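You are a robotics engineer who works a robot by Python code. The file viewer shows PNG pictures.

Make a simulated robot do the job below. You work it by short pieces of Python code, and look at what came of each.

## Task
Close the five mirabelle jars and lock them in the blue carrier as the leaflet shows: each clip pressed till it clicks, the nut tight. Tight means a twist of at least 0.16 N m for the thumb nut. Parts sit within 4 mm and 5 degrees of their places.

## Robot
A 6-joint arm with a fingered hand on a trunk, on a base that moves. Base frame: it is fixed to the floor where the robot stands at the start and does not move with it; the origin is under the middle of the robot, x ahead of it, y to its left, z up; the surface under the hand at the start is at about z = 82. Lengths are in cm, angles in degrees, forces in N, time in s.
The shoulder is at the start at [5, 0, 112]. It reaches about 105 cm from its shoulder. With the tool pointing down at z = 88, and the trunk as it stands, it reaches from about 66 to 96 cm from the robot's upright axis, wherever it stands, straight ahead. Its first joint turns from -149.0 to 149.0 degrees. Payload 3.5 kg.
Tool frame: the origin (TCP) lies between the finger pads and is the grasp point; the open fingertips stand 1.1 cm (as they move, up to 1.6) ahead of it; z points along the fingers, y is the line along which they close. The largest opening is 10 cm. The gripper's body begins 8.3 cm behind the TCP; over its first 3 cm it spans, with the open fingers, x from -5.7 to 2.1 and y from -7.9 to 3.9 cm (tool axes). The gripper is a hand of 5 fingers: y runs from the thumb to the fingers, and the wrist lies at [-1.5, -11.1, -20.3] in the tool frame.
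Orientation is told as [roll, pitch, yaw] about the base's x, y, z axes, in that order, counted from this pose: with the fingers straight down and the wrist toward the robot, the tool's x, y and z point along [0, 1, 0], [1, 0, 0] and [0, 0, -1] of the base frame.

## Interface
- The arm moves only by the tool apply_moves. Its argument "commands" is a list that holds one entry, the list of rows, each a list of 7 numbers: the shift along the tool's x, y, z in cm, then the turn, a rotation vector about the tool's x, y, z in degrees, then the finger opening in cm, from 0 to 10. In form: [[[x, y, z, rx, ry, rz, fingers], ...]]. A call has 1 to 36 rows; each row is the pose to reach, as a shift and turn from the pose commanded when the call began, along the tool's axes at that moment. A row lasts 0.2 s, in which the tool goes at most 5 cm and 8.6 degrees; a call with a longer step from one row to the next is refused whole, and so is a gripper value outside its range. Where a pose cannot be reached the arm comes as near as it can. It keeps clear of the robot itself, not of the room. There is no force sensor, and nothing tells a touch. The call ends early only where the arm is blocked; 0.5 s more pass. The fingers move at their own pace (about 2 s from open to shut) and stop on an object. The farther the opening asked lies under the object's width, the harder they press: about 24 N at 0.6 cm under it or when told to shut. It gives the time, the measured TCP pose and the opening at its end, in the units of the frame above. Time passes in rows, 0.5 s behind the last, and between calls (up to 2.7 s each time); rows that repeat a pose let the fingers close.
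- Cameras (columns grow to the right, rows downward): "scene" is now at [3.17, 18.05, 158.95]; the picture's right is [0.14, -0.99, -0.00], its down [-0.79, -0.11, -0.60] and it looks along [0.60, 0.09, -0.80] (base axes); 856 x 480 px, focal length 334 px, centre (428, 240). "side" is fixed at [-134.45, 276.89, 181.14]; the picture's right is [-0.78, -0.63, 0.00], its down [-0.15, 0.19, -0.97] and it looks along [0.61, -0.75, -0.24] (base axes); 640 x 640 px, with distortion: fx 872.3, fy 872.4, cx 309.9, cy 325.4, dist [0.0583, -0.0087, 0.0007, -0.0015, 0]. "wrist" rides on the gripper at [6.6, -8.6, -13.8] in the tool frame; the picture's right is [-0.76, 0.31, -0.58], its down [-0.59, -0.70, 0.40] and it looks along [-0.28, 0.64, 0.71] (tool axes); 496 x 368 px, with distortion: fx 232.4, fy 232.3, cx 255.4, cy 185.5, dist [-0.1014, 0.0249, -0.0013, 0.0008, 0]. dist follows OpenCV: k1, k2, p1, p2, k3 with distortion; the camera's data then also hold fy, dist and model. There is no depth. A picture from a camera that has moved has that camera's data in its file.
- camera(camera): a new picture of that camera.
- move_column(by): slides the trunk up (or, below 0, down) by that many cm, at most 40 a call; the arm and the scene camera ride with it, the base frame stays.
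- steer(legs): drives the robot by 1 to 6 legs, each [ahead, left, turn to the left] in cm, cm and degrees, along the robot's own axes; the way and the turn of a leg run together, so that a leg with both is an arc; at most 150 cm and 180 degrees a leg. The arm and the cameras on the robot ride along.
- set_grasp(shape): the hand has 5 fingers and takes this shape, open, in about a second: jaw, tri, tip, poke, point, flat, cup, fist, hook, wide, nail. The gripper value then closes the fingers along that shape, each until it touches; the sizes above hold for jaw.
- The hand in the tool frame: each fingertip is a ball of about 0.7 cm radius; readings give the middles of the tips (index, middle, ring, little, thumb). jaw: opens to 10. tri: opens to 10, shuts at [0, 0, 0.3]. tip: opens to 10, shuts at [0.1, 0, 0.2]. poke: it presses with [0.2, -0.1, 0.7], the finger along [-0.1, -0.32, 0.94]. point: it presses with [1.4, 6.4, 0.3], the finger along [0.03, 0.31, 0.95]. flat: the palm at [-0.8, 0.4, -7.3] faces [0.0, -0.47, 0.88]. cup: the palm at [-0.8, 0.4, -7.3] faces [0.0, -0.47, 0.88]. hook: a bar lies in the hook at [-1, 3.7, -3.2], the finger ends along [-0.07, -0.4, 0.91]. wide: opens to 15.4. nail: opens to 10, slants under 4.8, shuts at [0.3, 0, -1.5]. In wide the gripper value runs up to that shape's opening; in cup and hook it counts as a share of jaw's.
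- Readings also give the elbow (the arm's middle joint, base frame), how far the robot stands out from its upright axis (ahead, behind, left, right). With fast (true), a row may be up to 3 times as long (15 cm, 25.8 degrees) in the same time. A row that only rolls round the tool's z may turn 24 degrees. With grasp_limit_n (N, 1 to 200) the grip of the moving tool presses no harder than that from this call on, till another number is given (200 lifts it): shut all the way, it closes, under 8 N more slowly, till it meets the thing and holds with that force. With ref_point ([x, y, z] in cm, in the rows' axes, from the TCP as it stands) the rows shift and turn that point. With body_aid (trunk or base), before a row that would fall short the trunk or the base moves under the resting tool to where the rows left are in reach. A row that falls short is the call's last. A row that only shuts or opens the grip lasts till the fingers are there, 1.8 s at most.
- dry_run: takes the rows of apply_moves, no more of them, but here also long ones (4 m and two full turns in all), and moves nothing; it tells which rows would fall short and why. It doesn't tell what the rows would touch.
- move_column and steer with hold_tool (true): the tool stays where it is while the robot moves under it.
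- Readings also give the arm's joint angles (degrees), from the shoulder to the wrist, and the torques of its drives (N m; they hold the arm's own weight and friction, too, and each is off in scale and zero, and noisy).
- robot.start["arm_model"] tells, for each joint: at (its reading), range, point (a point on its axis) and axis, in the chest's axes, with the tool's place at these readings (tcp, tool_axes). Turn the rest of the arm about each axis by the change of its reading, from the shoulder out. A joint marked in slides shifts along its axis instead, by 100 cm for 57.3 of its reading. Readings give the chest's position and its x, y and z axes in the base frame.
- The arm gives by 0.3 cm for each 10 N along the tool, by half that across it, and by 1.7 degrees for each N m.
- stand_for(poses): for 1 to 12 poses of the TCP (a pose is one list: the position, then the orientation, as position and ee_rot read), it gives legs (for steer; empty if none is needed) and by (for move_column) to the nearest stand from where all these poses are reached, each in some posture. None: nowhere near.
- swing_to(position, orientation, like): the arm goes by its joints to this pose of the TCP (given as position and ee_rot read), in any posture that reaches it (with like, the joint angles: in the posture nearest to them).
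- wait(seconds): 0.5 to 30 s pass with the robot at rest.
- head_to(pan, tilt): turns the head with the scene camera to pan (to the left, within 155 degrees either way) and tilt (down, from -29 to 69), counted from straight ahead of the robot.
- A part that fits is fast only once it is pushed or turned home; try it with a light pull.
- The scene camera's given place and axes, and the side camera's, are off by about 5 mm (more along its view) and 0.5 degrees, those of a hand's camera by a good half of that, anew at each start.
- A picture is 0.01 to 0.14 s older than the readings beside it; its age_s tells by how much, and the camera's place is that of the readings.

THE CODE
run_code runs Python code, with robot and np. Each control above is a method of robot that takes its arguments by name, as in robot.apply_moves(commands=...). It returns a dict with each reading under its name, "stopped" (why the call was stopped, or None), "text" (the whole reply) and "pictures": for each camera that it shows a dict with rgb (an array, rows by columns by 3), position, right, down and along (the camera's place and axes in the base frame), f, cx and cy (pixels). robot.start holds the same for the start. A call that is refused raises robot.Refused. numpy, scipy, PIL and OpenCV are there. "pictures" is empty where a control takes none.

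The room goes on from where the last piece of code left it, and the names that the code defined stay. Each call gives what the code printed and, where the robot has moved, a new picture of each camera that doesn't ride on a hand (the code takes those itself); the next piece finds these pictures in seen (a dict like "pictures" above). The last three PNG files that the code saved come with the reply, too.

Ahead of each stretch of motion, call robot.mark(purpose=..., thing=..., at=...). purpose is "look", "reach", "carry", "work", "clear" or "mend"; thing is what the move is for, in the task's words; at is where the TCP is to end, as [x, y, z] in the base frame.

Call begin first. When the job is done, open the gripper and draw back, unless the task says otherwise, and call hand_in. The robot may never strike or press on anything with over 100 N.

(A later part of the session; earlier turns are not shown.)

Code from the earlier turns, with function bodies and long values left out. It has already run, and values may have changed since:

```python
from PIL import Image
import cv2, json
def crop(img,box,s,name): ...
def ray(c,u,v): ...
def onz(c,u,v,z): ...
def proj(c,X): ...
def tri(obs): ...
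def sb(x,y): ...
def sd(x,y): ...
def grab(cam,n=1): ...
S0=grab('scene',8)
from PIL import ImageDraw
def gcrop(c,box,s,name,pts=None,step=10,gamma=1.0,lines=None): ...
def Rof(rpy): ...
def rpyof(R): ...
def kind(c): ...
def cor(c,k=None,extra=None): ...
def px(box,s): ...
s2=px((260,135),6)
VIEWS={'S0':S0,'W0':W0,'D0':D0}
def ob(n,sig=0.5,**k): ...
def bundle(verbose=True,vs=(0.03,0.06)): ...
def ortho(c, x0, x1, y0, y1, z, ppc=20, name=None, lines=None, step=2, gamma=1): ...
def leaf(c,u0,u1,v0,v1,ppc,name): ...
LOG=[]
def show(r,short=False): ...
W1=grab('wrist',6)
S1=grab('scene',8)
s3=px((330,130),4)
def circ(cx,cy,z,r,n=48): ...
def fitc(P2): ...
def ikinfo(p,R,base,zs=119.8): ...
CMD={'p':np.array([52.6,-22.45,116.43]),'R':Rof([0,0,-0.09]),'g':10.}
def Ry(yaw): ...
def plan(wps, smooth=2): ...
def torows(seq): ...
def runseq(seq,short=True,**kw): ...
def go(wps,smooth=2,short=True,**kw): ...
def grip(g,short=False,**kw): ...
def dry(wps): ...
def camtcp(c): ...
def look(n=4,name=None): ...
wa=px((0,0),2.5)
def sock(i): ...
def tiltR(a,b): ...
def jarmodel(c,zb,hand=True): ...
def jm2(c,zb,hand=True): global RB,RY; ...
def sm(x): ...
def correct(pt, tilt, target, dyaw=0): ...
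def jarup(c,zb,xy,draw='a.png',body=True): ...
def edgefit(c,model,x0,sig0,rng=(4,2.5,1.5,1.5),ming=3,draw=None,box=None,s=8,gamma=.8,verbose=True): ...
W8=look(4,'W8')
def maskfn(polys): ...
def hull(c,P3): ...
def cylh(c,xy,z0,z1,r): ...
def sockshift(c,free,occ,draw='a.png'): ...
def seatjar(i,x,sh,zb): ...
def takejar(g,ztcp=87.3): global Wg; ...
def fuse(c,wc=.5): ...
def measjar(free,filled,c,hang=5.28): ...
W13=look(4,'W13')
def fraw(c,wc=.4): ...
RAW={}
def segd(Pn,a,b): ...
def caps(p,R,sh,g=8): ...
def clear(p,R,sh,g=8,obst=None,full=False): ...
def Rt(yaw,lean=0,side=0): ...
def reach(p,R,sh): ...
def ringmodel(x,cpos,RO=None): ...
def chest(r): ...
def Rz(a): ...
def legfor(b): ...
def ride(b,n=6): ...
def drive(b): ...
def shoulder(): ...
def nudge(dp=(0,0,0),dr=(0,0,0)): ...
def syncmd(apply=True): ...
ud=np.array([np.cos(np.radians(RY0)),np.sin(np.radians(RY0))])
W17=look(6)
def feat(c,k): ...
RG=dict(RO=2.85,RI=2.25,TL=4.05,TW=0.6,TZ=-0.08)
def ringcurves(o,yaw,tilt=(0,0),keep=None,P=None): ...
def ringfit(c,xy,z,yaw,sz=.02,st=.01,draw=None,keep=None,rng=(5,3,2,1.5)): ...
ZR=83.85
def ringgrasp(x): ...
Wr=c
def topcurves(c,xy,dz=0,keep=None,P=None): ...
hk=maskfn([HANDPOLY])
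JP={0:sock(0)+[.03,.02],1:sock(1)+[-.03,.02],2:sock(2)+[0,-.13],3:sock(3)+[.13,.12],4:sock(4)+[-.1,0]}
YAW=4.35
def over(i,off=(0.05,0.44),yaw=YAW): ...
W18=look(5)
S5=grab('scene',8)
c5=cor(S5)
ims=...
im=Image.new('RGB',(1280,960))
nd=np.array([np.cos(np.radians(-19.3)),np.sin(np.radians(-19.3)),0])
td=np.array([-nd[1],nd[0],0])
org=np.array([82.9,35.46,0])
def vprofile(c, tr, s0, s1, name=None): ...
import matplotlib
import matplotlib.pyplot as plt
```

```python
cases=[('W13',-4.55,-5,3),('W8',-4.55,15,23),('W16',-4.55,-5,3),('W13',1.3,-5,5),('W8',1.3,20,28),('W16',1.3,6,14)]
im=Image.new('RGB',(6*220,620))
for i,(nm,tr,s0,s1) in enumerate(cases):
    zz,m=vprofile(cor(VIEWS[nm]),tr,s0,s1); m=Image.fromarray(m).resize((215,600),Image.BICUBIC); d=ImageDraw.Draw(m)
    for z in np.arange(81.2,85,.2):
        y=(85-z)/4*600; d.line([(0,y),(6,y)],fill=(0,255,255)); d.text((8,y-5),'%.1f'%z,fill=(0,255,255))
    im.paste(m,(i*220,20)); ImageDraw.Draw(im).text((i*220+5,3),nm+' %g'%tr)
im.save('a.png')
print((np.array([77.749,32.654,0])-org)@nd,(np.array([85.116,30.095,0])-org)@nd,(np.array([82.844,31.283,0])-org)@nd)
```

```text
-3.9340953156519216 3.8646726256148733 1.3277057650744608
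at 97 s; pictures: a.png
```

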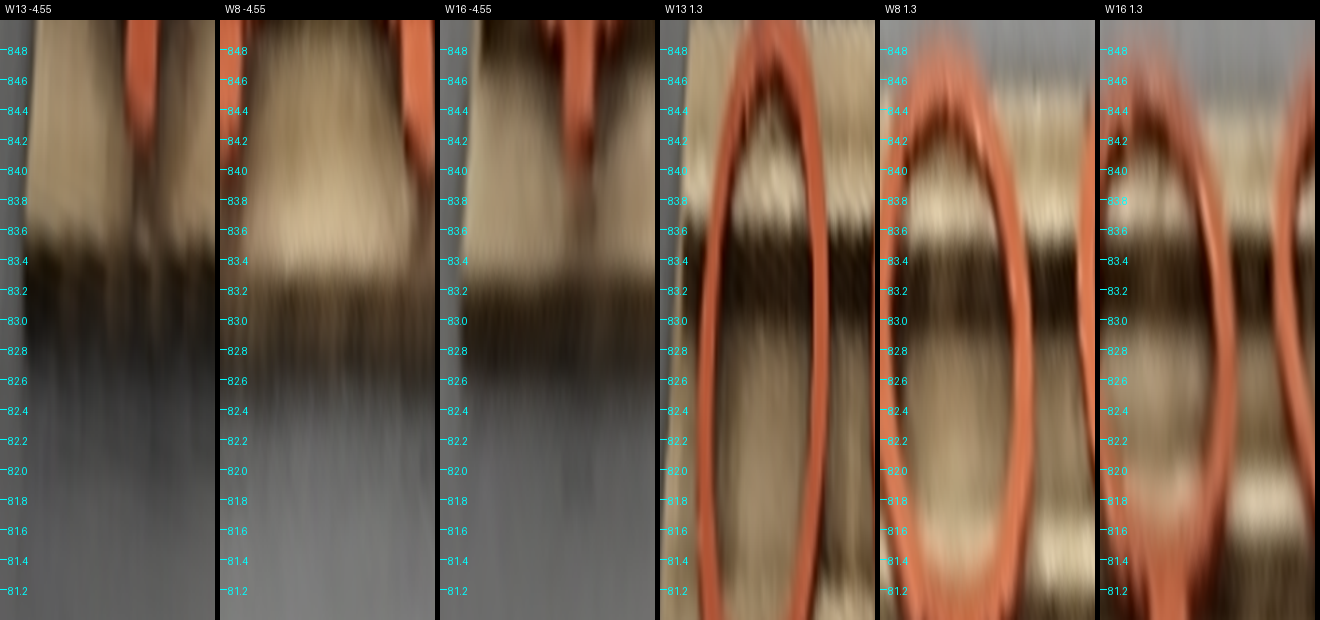

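```python
ZR=83.62; RG.update(RO=2.925,RI=2.24,TL=4.02,TW=.62)
g=np.array([82.4,35.65])-0.5*ud
robot.mark(purpose='mend',thing='first rubber ring',at=[*g,83.75])
p=CMD['p']
r=go([([p[0]+.5,p[1]-.3,93],None,8.3,2),([g[0]-3,g[1]+1,91],-18,None,4),([*g,88.5],-18,None,3.5),([*g,86.5],-18,None,2.5)])
W19=look(5); f=fuse(W19); RAW['W19']=W19; VIEWS['W19']=fraw(W19)
x=ringfit(f,[82.4,35.65],ZR,-18,draw='a.png',keep=hk)
for k,xy in ((4,[85.5,42.7]),(3,[87.95,49.6])): ringfit(f,xy,ZR,-19)
```

```text
t 98.9 pos [81.93, 35.74, 86.42] rot [-0.3, -0.2, -17.6] open 8.42 stopped None
  rows 9 err [ 0.   -0.08 -0.08] [-0.3 -0.1  0.4]
cam tcp [81.74 35.82 86.44] -cmd [-0.19  0.   -0.06] [-0.23  0.02  0.17]
fit [ 82.233  35.601  83.628 -18.298  -0.     -0.   ] +- [0.01 0.01 0.02 0.4  0.01 0.01] n [53, 50, 7, 0, 4] mad 0.14
fit [ 85.541  42.723  83.624 -19.362  -0.     -0.   ] +- [0.01 0.01 0.02 0.25 0.01 0.01] n [56, 50, 7, 7, 7] mad 0.12
fit [ 87.972  49.622  83.623 -19.674   0.     -0.   ] +- [0.01 0.01 0.02 0.27 0.01 0.01] n [56, 50, 7, 7, 7] mad 0.19
at 99 s; pictures: scene, side, a.png
```

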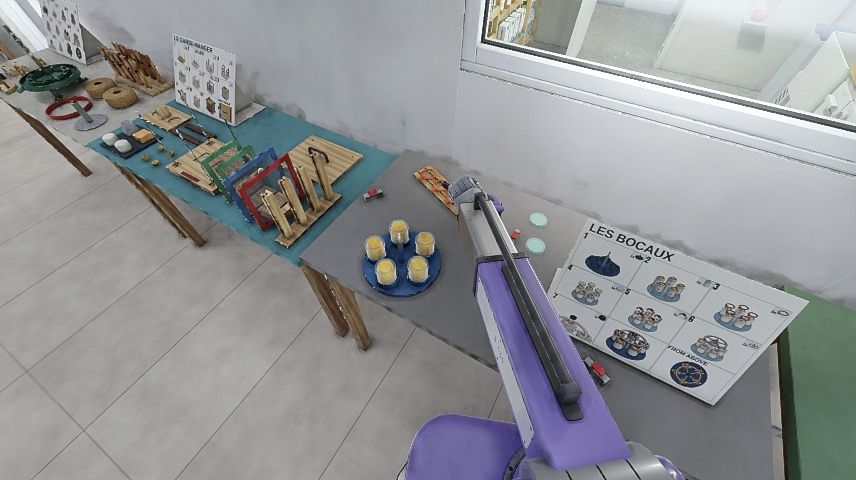

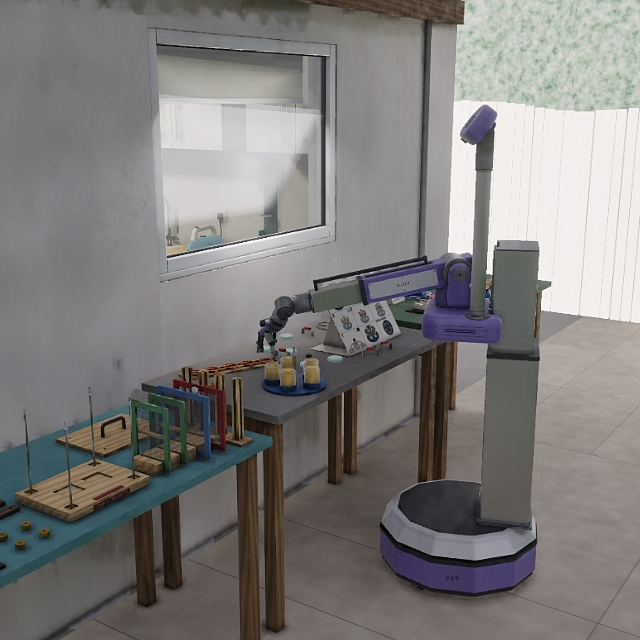

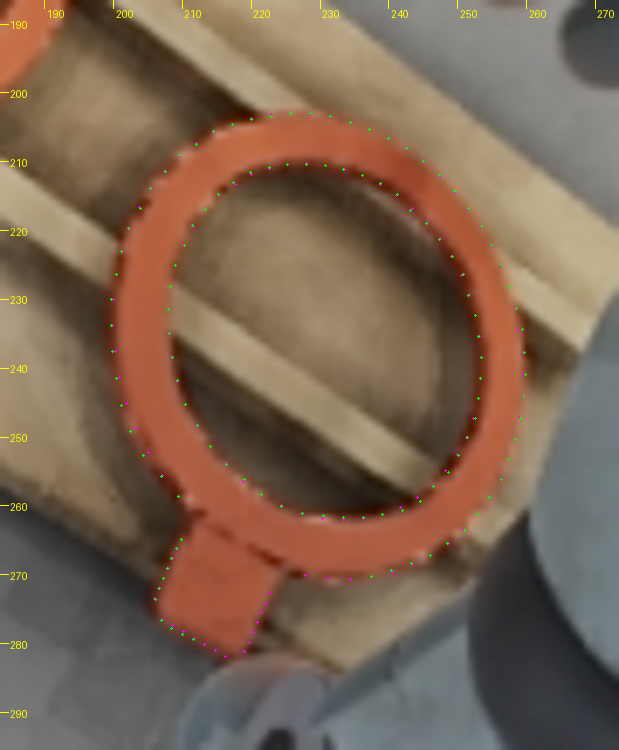

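```python
def ringgrasp(x,back=0.5,z=83.75):
    ud=np.array([np.cos(np.radians(x[3])),np.sin(np.radians(x[3]))]); g=x[:2]-back*ud
    r=go([([*g,85.3],x[3],None,1.5),([*g,z],x[3],None,1.0)],smooth=1); print(r['joint torques'])
    return g
g=ringgrasp(x,0.15)
r=grip(0,grasp_limit_n=5)
Wr=look(3); f=fuse(Wr); xr=ringfit(f,g+.45*ud,ZR,-18,keep=hk,draw='a.png'); print('in tool',f['R'].T@(xr[:3]-f['p']))
```

```text
t 100.0 pos [81.99, 35.66, 83.87] rot [-0.3, -0.3, -18.2] open 8.42 stopped None
  rows 4 err [-0.1   0.01  0.12] [-0.4 -0.2  0.1]
[-0.67, 14.75, -0.48, -6.08, -0.31, 0.0, 0.29]
t 101.6 pos [82.01, 35.65, 83.91] rot [-0.3, -0.4, -18.2] open 6.4 stopped None
 tips [[0.79, 3.71, 0.47], [-0.85, 4.02, 0.39], [-2.44, -1.77, -4.53], [-3.16, -1.67, -5.44], [0.04, -4.03, 0.25]]
 q [-16.5, 76.2, 0.0, 9.9, -37.0, -61.6, 74.5] tau [-0.5, 14.7, -0.65, -5.73, -0.02, -0.11, 0.23]
 base [19.3, -7.35, 26.2] chest [19.74, -7.14, 119.78] 26.0
  rows 1 err [-0.08  0.    0.16] [-0.4 -0.3  0.1]
cam tcp [82.   35.62 83.85] -cmd [-0.09 -0.02  0.1 ] [-0.44 -0.06  0.05]
fit [ 82.661  35.368  83.632 -16.877  -0.     -0.   ] +- [0.02 0.02 0.02 0.37 0.01 0.01] n [27, 39, 7, 3, 0] mad 0.34
in tool [-0.069  0.667  0.187]
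at 102 s; pictures: scene, side, a.png
```

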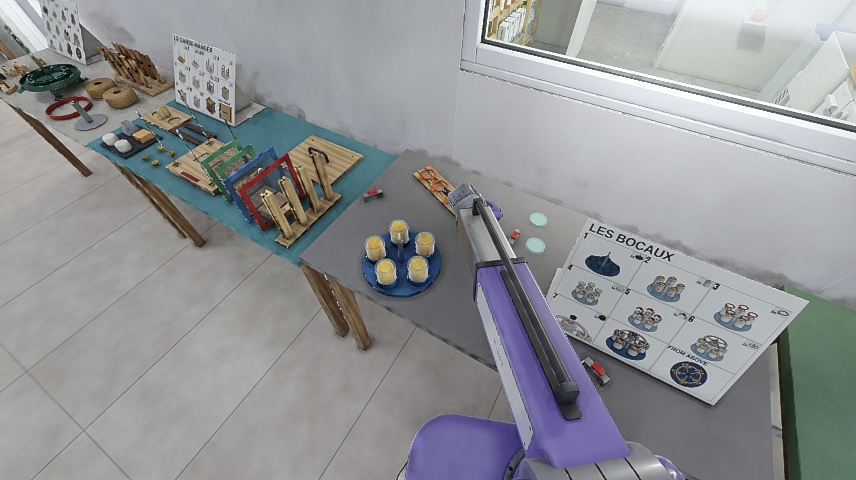

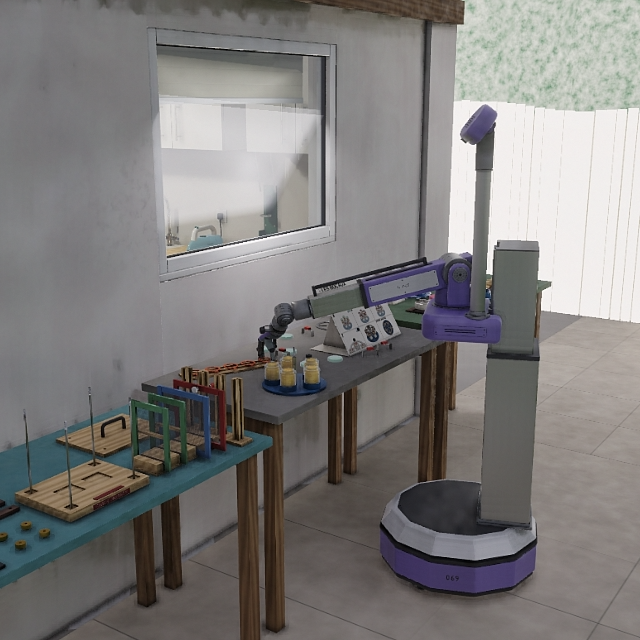

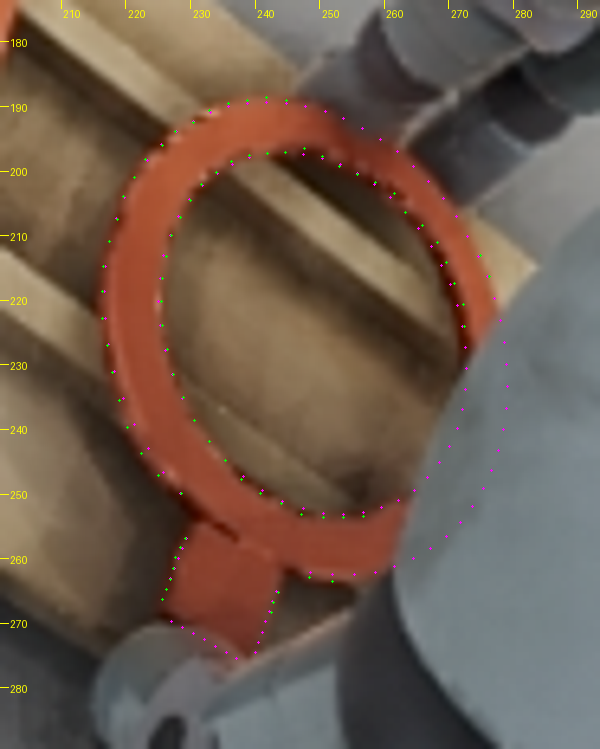

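```python
xr=ringfit(f,xr[:2],ZR,-17,sz=.5,st=10,keep=hk); print('in tool',f['R'].T@(xr[:3]-f['p']), 'tilt in tool',f['R'].T@[xr[4],xr[5],0])
gcrop(Wr,(205,170,290,300),9,'b.png',gamma=.7)
f19=fuse(W19); x_=ringfit(f19,[82.23,35.6],ZR,-18,sz=.5,st=10,keep=hk); x_=ringfit(f19,[85.54,42.72],ZR,-19,sz=.5,st=10,keep=hk)
```

```text
fit [ 82.536  35.486  83.881 -17.533   0.01   -0.04 ] +- [0.05 0.05 0.1  0.73 0.75 1.02] n [25, 38, 6, 3, 0] mad 0.21
in tool [ 0.003  0.513 -0.063] tilt in tool [-0.035  0.022  0.   ]
fit [ 82.226  35.612  83.647 -18.215  -0.384  -0.002] +- [0.03 0.04 0.07 0.45 0.66 0.63] n [52, 50, 7, 0, 4] mad 0.12
fit [ 85.556  42.72   83.593 -19.412  -0.215  -0.636] +- [0.03 0.01 0.06 0.26 0.63 0.62] n [56, 50, 7, 7, 7] mad 0.1
at 102 s; pictures: b.png
```

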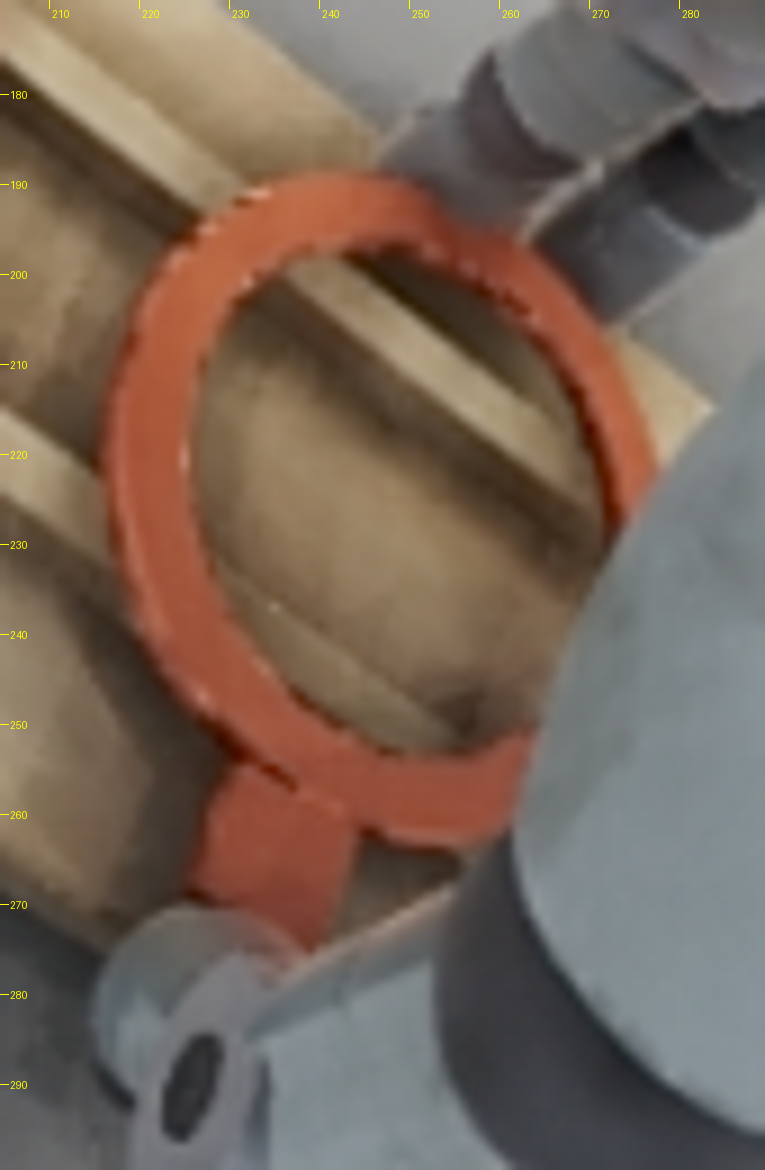

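```python
t=over(2); p=CMD['p']
robot.mark(purpose='carry',thing='first rubber ring',at=[*t,90.3])
r=go([([p[0],p[1],86.5],None,None,1.0)],smooth=1,short=False)
Wr2=look(3); f=fuse(Wr2); o=f['p']+f['R']@[0,.5,0]
xr=ringfit(f,o[:2],o[2],-17.5,sz=.5,st=10,keep=hk); print('in tool',f['R'].T@(xr[:3]-f['p']), 'tilt in tool',f['R'].T@[xr[4],xr[5],0])
gcrop(Wr2,(205,170,290,300),7,'b.png',gamma=.7)
```

```text
t 102.7 pos [82.04, 35.68, 86.48] rot [-0.3, -0.3, -18.2] open 6.34 stopped None
 tips [[0.85, 3.67, 0.38], [-0.89, 3.81, 0.41], [-2.34, -2.04, -5.14], [-3.07, -1.74, -6.09], [0.04, -4.03, 0.25]]
 q [-16.5, 78.5, 0.0, 9.6, -36.2, -63.5, 72.9] tau [-0.15, 15.17, -0.67, -4.42, -0.26, -0.05, 0.19]
 base [19.3, -7.35, 26.2] chest [19.73, -7.13, 119.78] 26.0
  rows 4 err [-0.05  0.03 -0.02] [-0.4 -0.2  0.1]
cam tcp [82.01 35.7  86.48] -cmd [-0.08  0.05 -0.02] [-0.32 -0.09 -0.02]
fit [ 82.576  35.523  86.341 -17.275  -0.929   0.93 ] +- [0.05 0.05 0.1  0.65 0.8  0.98] n [30, 39, 6, 3, 0] mad 0.26
in tool [0.026 0.537 0.151] tilt in tool [ 0.592 -1.174 -0.006]
at 103 s; pictures: scene, side, b.png
```

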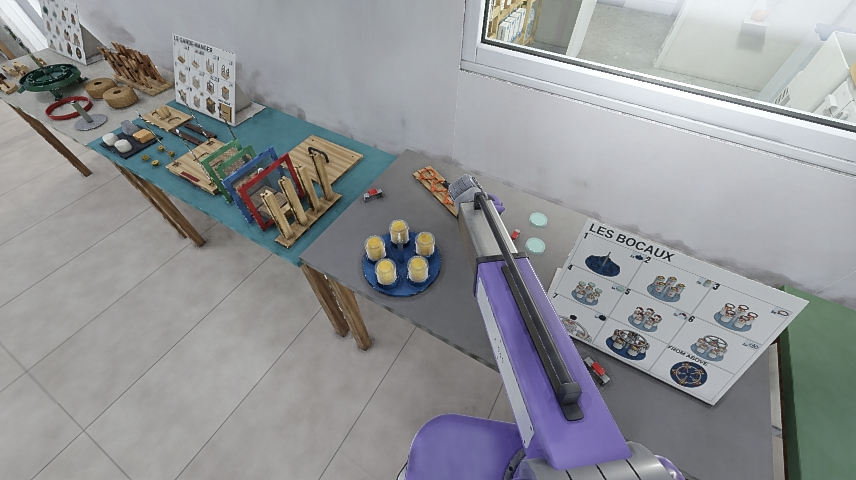

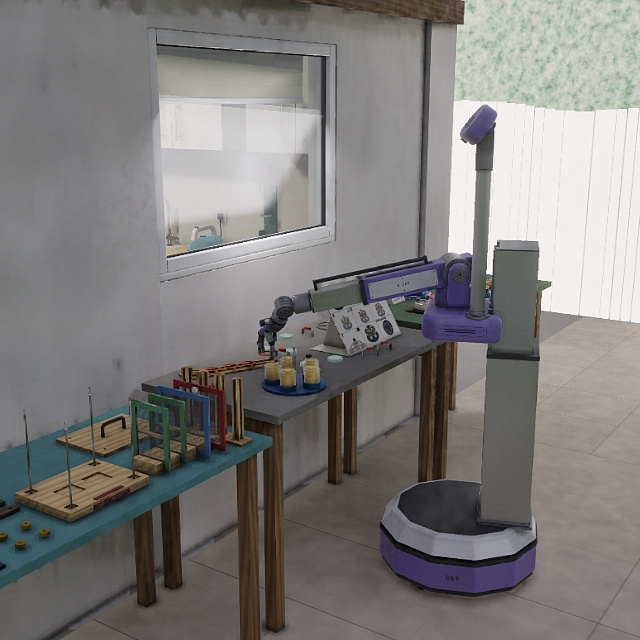

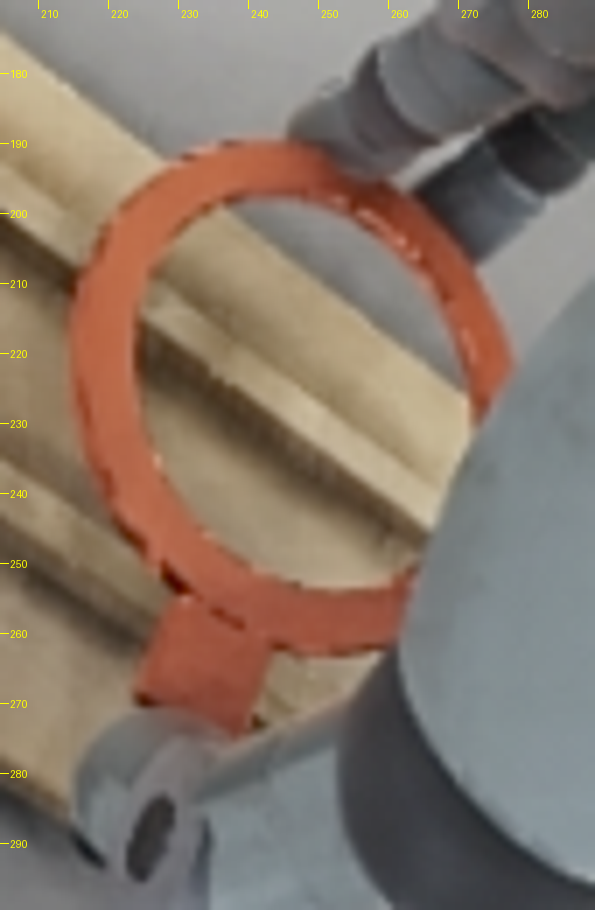

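```python
t=over(2,(0.03,0.54),YAW-.9); p=CMD['p']
r=go([([p[0]-2,p[1]+1,91],None,None,3),([t[0]+5,t[1]-2,93.2],YAW-.9,None,4),([*t,92.9],YAW-.9,None,3),([*t,91.6],YAW-.9,None,1.5)],short=False)
def ringpolys(c,xr):
    m=np.zeros((368,496),np.uint8); R=tiltR(*xr[4:6])@Rz(xr[3]); T=lambda Q:np.array(Q)@R.T+xr[:3]
    S_=8; M=np.zeros((368*2,496*2),np.uint8)
    for dz in (0,-.15,-.3):
        m1=np.zeros_like(M); cv2.fillPoly(m1,[(proj(c,T(circ(0,0,dz,3.0)))*2+.5).round().astype(np.int32)],1); cv2.fillPoly(m1,[(proj(c,T(circ(0,0,dz,2.15)))*2+.5).round().astype(np.int32)],0)
        cv2.fillPoly(m1,[(proj(c,T([[-2.8,.7,dz],[-4.1,.7,dz],[-4.1,-.7,dz],[-2.8,-.7,dz]]))*2+.5).round().astype(np.int32)],1); M|=m1
    M=cv2.dilate(M,np.ones((3,3),np.uint8))
    return lambda uv:M[np.clip((uv[:,1]*2+.5).round().astype(int),0,735),np.clip((uv[:,0]*2+.5).round().astype(int),0,991)]==0
def jarcurves(c,xy,dz,keep):
    o=np.array([xy[0],xy[1],dz]); v=np.array(c['position'])-o; a0=np.arctan2(v[1],v[0]); dd=np.hypot(v[0],v[1]); ha=np.arccos(min(2.7/dd,1))
    def arc(r,z,a1,a2,n=36): a=a0+np.radians(np.linspace(a1,a2,n)); return o+np.stack([r*np.cos(a),r*np.sin(a),0*a+z],1)
    out=[(arc(1.81,90.17,90,270),'yel',1,o+[0,0,90.17],keep),(arc(2.925,89.6,75,285,44),'lum',0,o+[0,0,89.6],keep),(arc(1.8,90.3,-75,75),'yel',1,o+[0,0,90.3],keep)]
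    for sg in (1,-1):
        z=np.linspace(85.3,87.8,12); a=a0+sg*ha; out.append((o+np.stack([0*z+2.7*np.cos(a),0*z+2.7*np.sin(a),z],1),'lum',1,o+[0,0,86.5],keep))
    return out
def measring(i,c):
    f=fuse(c); o=f['p']+f['R']@[0,.54,.15]
    xr=ringfit(f,o[:2],o[2],YAW,sz=.12,st=3,keep=hk,draw='a.png'); print('in tool',f['R'].T@(xr[:3]-f['p']))
    rk=ringpolys(f,xr); kp=lambda uv:hk(uv)&rk(uv)
    xj=edgefit(f,lambda x:jarcurves(f,x[:2],x[2],kp),[*JP[i],0],[.3,.3,.08],rng=(3,2,1.5,1.2),draw='b.png'); print('JP',JP[i],'ring-jar',xr[:2]-xj[:2],'h',xr[2]-xj[2]-89.6)
    return xr,xj
W20=look(5); xr,xj=measring(2,W20)
```

```text
t 105.2 pos [62.62, 44.69, 91.61] rot [-0.1, 0.1, 3.2] open 6.34 stopped None
 tips [[0.85, 3.67, 0.38], [-0.89, 3.81, 0.41], [-2.34, -2.04, -5.14], [-3.07, -1.74, -6.09], [0.04, -4.03, 0.25]]
 q [-33.9, 82.1, 0.0, 4.4, -33.8, -64.1, 66.9] tau [0.31, 12.71, -0.6, -3.28, -0.24, 0.16, 0.24]
 base [19.3, -7.35, 26.2] chest [19.64, -7.2, 119.69] 26.0
  rows 10 err [-0.24 -0.03  0.01] [-0.1  0.1 -0.2]
cam tcp [62.7  44.85 91.65] -cmd [-0.17  0.12  0.05] [-0.09  0.12 -0.26]
fit [63.265 44.804 91.511  4.289 -1.569  0.61 ] +- [0.05 0.03 0.08 0.57 0.83 0.78] n [28, 39, 6, 3, 0] mad 0.24
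in tool [0.034 0.508 0.103]
fit [63.357 44.768 -0.034] +- [0.05 0.03 0.06] n [36, 18, 1, 0, 11] mad 0.12
JP [63.402 44.786] ring-jar [-0.091  0.036] h 1.9453742394054814
at 105 s; pictures: scene, side, a.png, b.png
```

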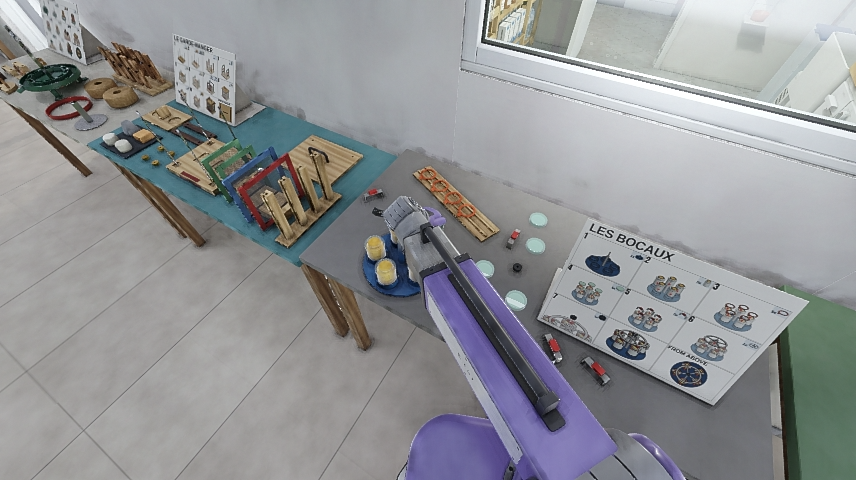

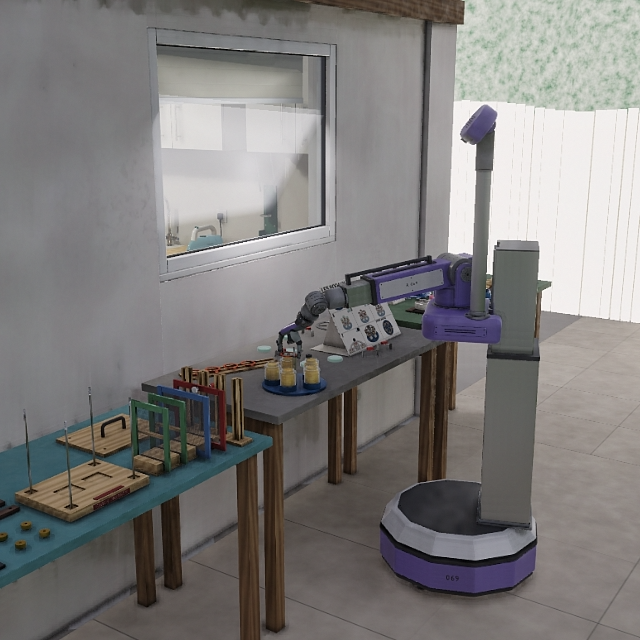

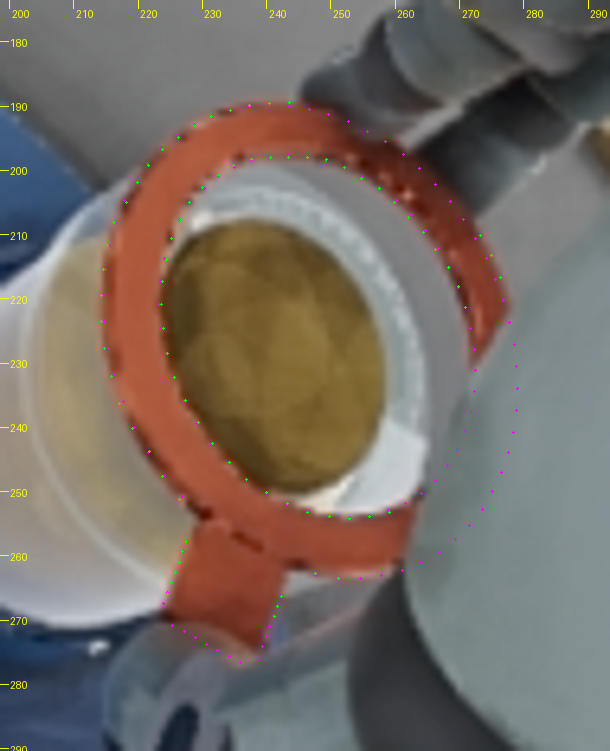

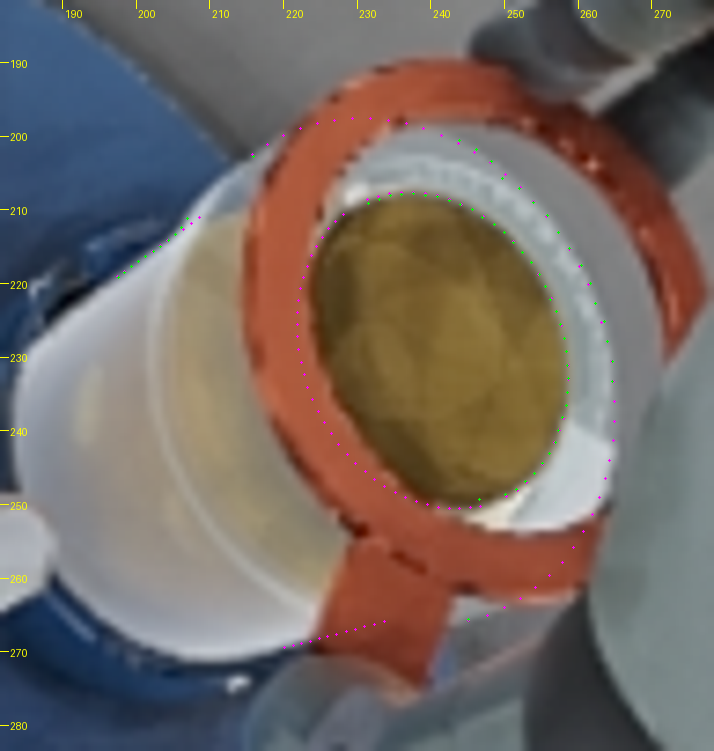

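```python
def lowerring(xr,xj,h=0.66):
    d=xj[:2]-xr[:2]; dz=h-(xr[2]-xj[2]-89.6); R=Rz(YAW-xr[3])@CMD['R'] if abs(YAW-xr[3])>1 else CMD['R']
    p,R=correct(xr[:3],(0,0),[*xj[:2],xr[2]-.4],(YAW-xr[3]) if abs(YAW-xr[3])>1 else 0)
    r=go([(p,R,None,.5,2),(p+[0,0,dz+.4],R,None,.5)],smooth=1); print(r['joint torques']); return r
r=lowerring(xr,xj)
c=look(4); xr2,xj2=measring(2,c)
```

```text
t 106.5 pos [62.81, 44.7, 90.33] rot [-0.1, 0.1, 3.2] open 6.34 stopped None
  rows 4 err [-0.15  0.01  0.02] [-0.1  0.1 -0.2]
[-0.53, 14.0, -0.6, -3.86, -0.25, -0.01, 0.25]
cam tcp [62.78 44.63 90.41] -cmd [-0.17 -0.05  0.1 ] [-0.13  0.18 -0.22]
fit [63.398 44.748 90.268  4.869 -1.559 -0.691] +- [0.05 0.03 0.08 0.57 0.77 0.78] n [27, 40, 6, 3, 0] mad 0.21
in tool [0.04  0.524 0.072]
fit [63.437 44.816 -0.052] +- [0.03 0.02 0.05] n [29, 0, 36, 0, 10] mad 0.16
JP [63.402 44.786] ring-jar [-0.039 -0.067] h 0.7205270825154884
at 107 s; pictures: scene, side, a.png, b.png
```

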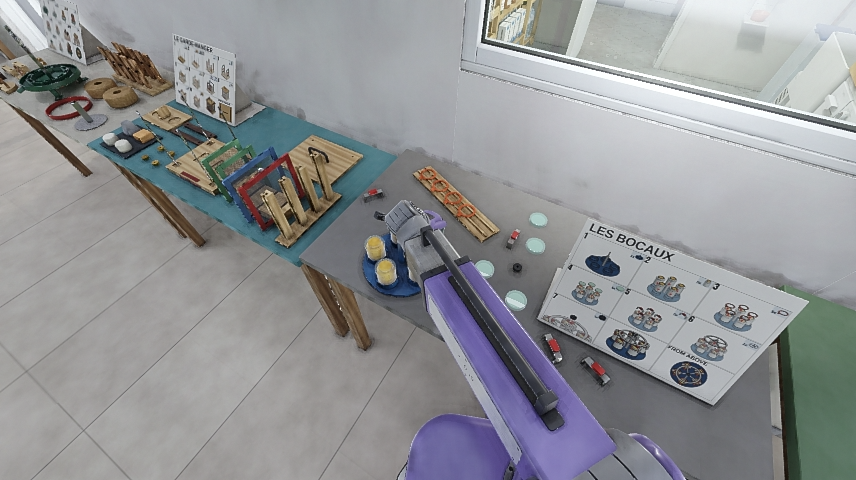

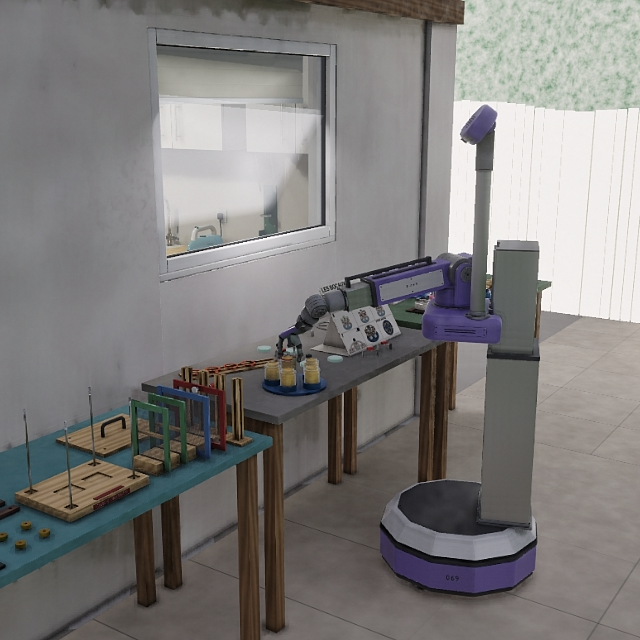

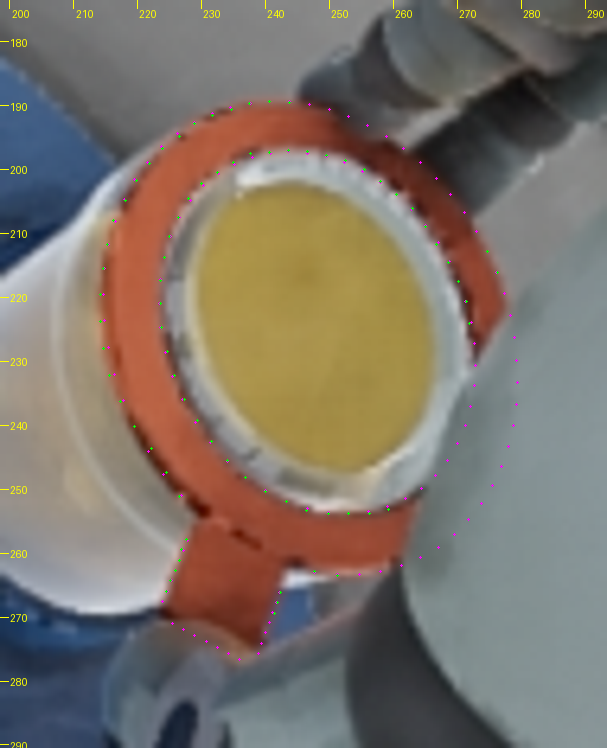

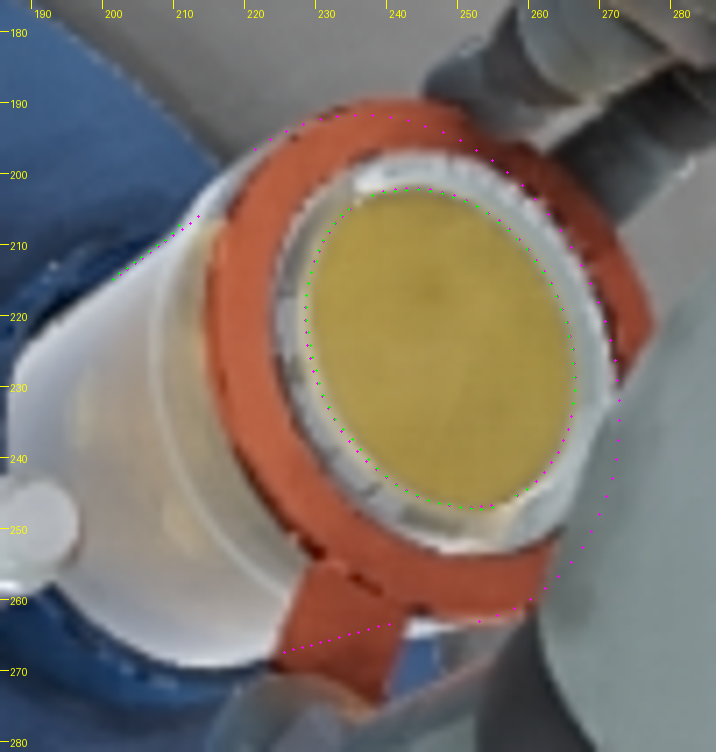

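```python
robot.mark(purpose='clear',thing='first rubber ring',at=[*CMD['p'][:2],92.5])
p=CMD['p']-[0,0,.15]; R=CMD['R']
r=runseq([(p,R,0),(p,R,7.8),(p,R,7.8),(p,R,7.8),(p,R,7.8)])
r=go([(p+[0,0,2.6],None,None,1.5)],smooth=1)
def checkring(i):
    c=look(4); f=fuse(c); xr=ringfit(f,JP[i],89.9,YAW,sz=.3,st=5,keep=hk,draw='a.png'); rk=ringpolys(f,xr); kp=lambda uv:hk(uv)&rk(uv)
    xj=edgefit(f,lambda x:jarcurves(f,x[:2],x[2],kp),[*JP[i],0],[.3,.3,.08],rng=(3,2,1.5,1.2)); print('ring-jar',xr[:2]-xj[:2],'h',xr[2]-xj[2]-89.6,'yaw',xr[3]); return c,xr,xj
c,xr,xj=checkring(2)
```

```text
t 108.8 pos [62.98, 44.57, 90.23] rot [-0.1, 0.2, 3.2] open 7.8 stopped None
  rows 5 err [ 0.02 -0.12  0.07] [-0.1  0.2 -0.2]
t 109.8 pos [62.99, 44.71, 92.72] rot [-0.1, 0.2, 3.2] open 7.8 stopped None
  rows 3 err [ 0.03  0.02 -0.04] [-0.1  0.2 -0.2]
cam tcp [62.9  44.66 92.67] -cmd [-0.05 -0.03 -0.09] [-0.12  0.24 -0.21]
fit [63.495 44.811 89.885  5.236 -0.173 -0.481] +- [0.04 0.03 0.08 0.46 0.69 0.7 ] n [54, 35, 7, 0, 4] mad 0.19
fit [63.442 44.827  0.013] +- [0.03 0.02 0.06] n [17, 0, 36, 0, 8] mad 0.12
ring-jar [ 0.053 -0.015] h 0.2712200057562626 yaw 5.236411203713211
at 110 s; pictures: scene, side, a.png
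```

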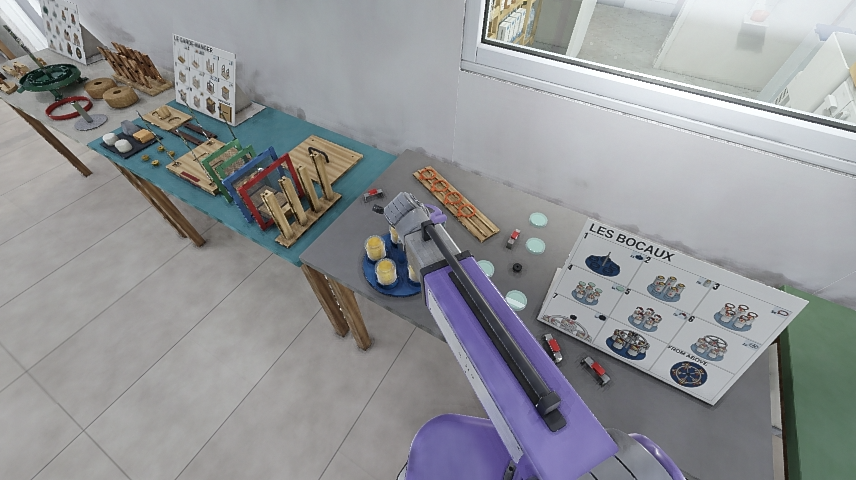

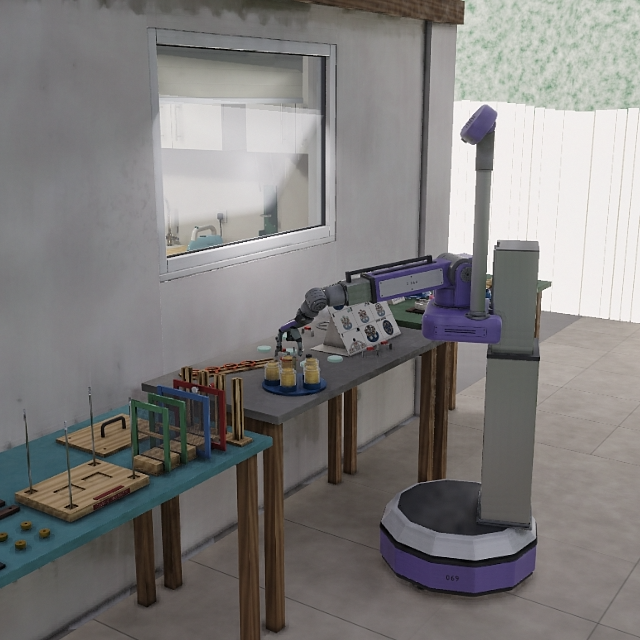

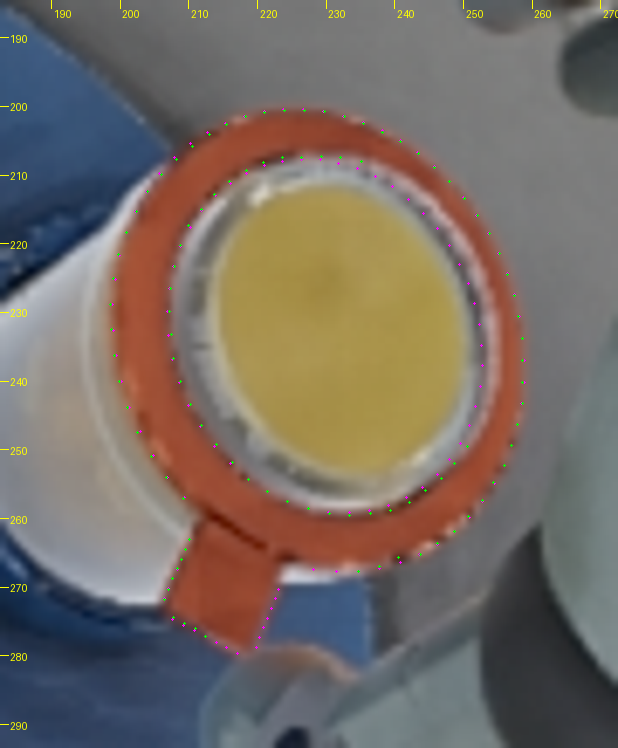

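```python
ORD=['first','second','third','fourth','fifth']
def pickring(n,xy,via):
    g=np.array(xy)-0.5*ud
    robot.mark(purpose='reach',thing=ORD[n]+' rubber ring',at=[*g,83.75])
    go(via+[([g[0]-2.5,g[1]-.5,90.5],-19.3,8.4,4.5),([*g,88.3],-19.3,8.4,3.5),([*g,86.5],-19.3,None,2.5)])
    c=look(4); f=fuse(c); x=ringfit(f,xy,ZR,-19.3,keep=hk,draw='c.png'); x[:2]-=(f['p']-CMD['p'])[:2]
    assert np.linalg.norm(x[:2]-xy)<1.0
    ringgrasp(x,0.55,83.73); r=grip(0,grasp_limit_n=5); assert 5.8<r['opening']<7.0
def carryring(n,i,via):
    t=over(i,(0.03,0.52),YAW-.6); p=CMD['p']
    robot.mark(purpose='carry',thing=ORD[n]+' rubber ring',at=[*t,90.2])
    r=go([([p[0],p[1],85.7],None,None,1.0),([p[0]-1.5,p[1]-.5,90],None,None,3)]+via+[([*t,92.9],YAW-.6,None,3),([*t,91.6],YAW-.6,None,1.5)],short=False)
    assert 5.8<r['opening']<7.0
    return measring(i,look(4))
pickring(1,[85.54,42.72],[([68,44,93.3],-3,8.4,3.5)])
xr,xj=carryring(1,1,[([68,38.5,93.2],-3,None,4.5),([59,39.8,93.2],YAW-.6,None,4)])
```

```text
t 112.1 pos [84.9, 42.87, 86.45] rot [0.0, 0.0, -19.2] open 8.49 stopped None
  rows 9 err [-0.17 -0.02 -0.05] [0.  0.  0.1]
cam tcp [84.96 42.82 86.48] -cmd [-0.11 -0.07 -0.02] [-0.11  0.04 -0.01]
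fit [ 85.115  42.855  83.63  -19.705  -0.     -0.   ] +- [0.01 0.01 0.02 0.39 0.01 0.01] n [48, 50, 7, 0, 5] mad 0.15
t 113.3 pos [84.55, 43.13, 83.73] rot [-0.2, 0.0, -19.8] open 8.49 stopped None
  rows 4 err [-0.12  0.07  0.  ] [-0.2  0.1 -0.1]
[0.37, 17.01, -1.14, -5.25, -0.42, 0.09, 0.22]
t 115.1 pos [84.59, 43.1, 83.78] rot [-0.1, -0.3, -19.9] open 6.49 stopped None
 tips [[0.87, 3.77, 0.37], [-0.83, 4.22, 0.41], [-2.25, -1.79, -4.68], [-3.25, -1.75, -5.56], [0.02, -3.98, 0.31]]
 q [-19.6, 77.5, 0.0, 13.9, -37.2, -65.3, 77.7] tau [-0.77, 15.42, -0.47, -5.22, -0.03, -0.12, 0.18]
 base [19.3, -7.35, 26.2] chest [19.6, -7.19, 119.7] 26.0
  rows 1 err [-0.08  0.04  0.05] [-0.2 -0.2 -0.2]
t 118.9 pos [54.54, 41.38, 91.62] rot [-0.2, -0.1, 3.7] open 6.38 stopped None
 tips [[0.89, 3.82, 0.43], [-0.82, 3.9, 0.37], [-2.28, -1.88, -5.35], [-3.1, -1.69, -6.16], [0.02, -3.98, 0.31]]
 q [-40.3, 80.9, 0.0, 0.5, -35.7, -66.6, 73.0] tau [0.16, 11.08, -0.7, -3.52, -0.2, 0.04, 0.19]
 base [19.3, -7.35, 26.2] chest [19.67, -7.08, 119.79] 26.0
  rows 14 err [ 0.   -0.07  0.02] [-0.2 -0.1 -0.1]
cam tcp [54.4  41.39 91.7 ] -cmd [-0.14 -0.06  0.1 ] [-0.32  0.03 -0.17]
fit [55.148 41.487 91.551  5.34   0.743  2.319] +- [0.05 0.03 0.08 0.59 0.78 0.76] n [27, 39, 7, 4, 0] mad 0.27
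in tool [0.027 0.644 0.077]
fit [55.173 41.587 -0.007] +- [0.05 0.03 0.06] n [35, 18, 1, 2, 10] mad 0.1
JP [55.055 41.516] ring-jar [-0.025 -0.101] h 1.9572348289542418
at 119 s; pictures: scene, side, c.png, a.png, b.png
```

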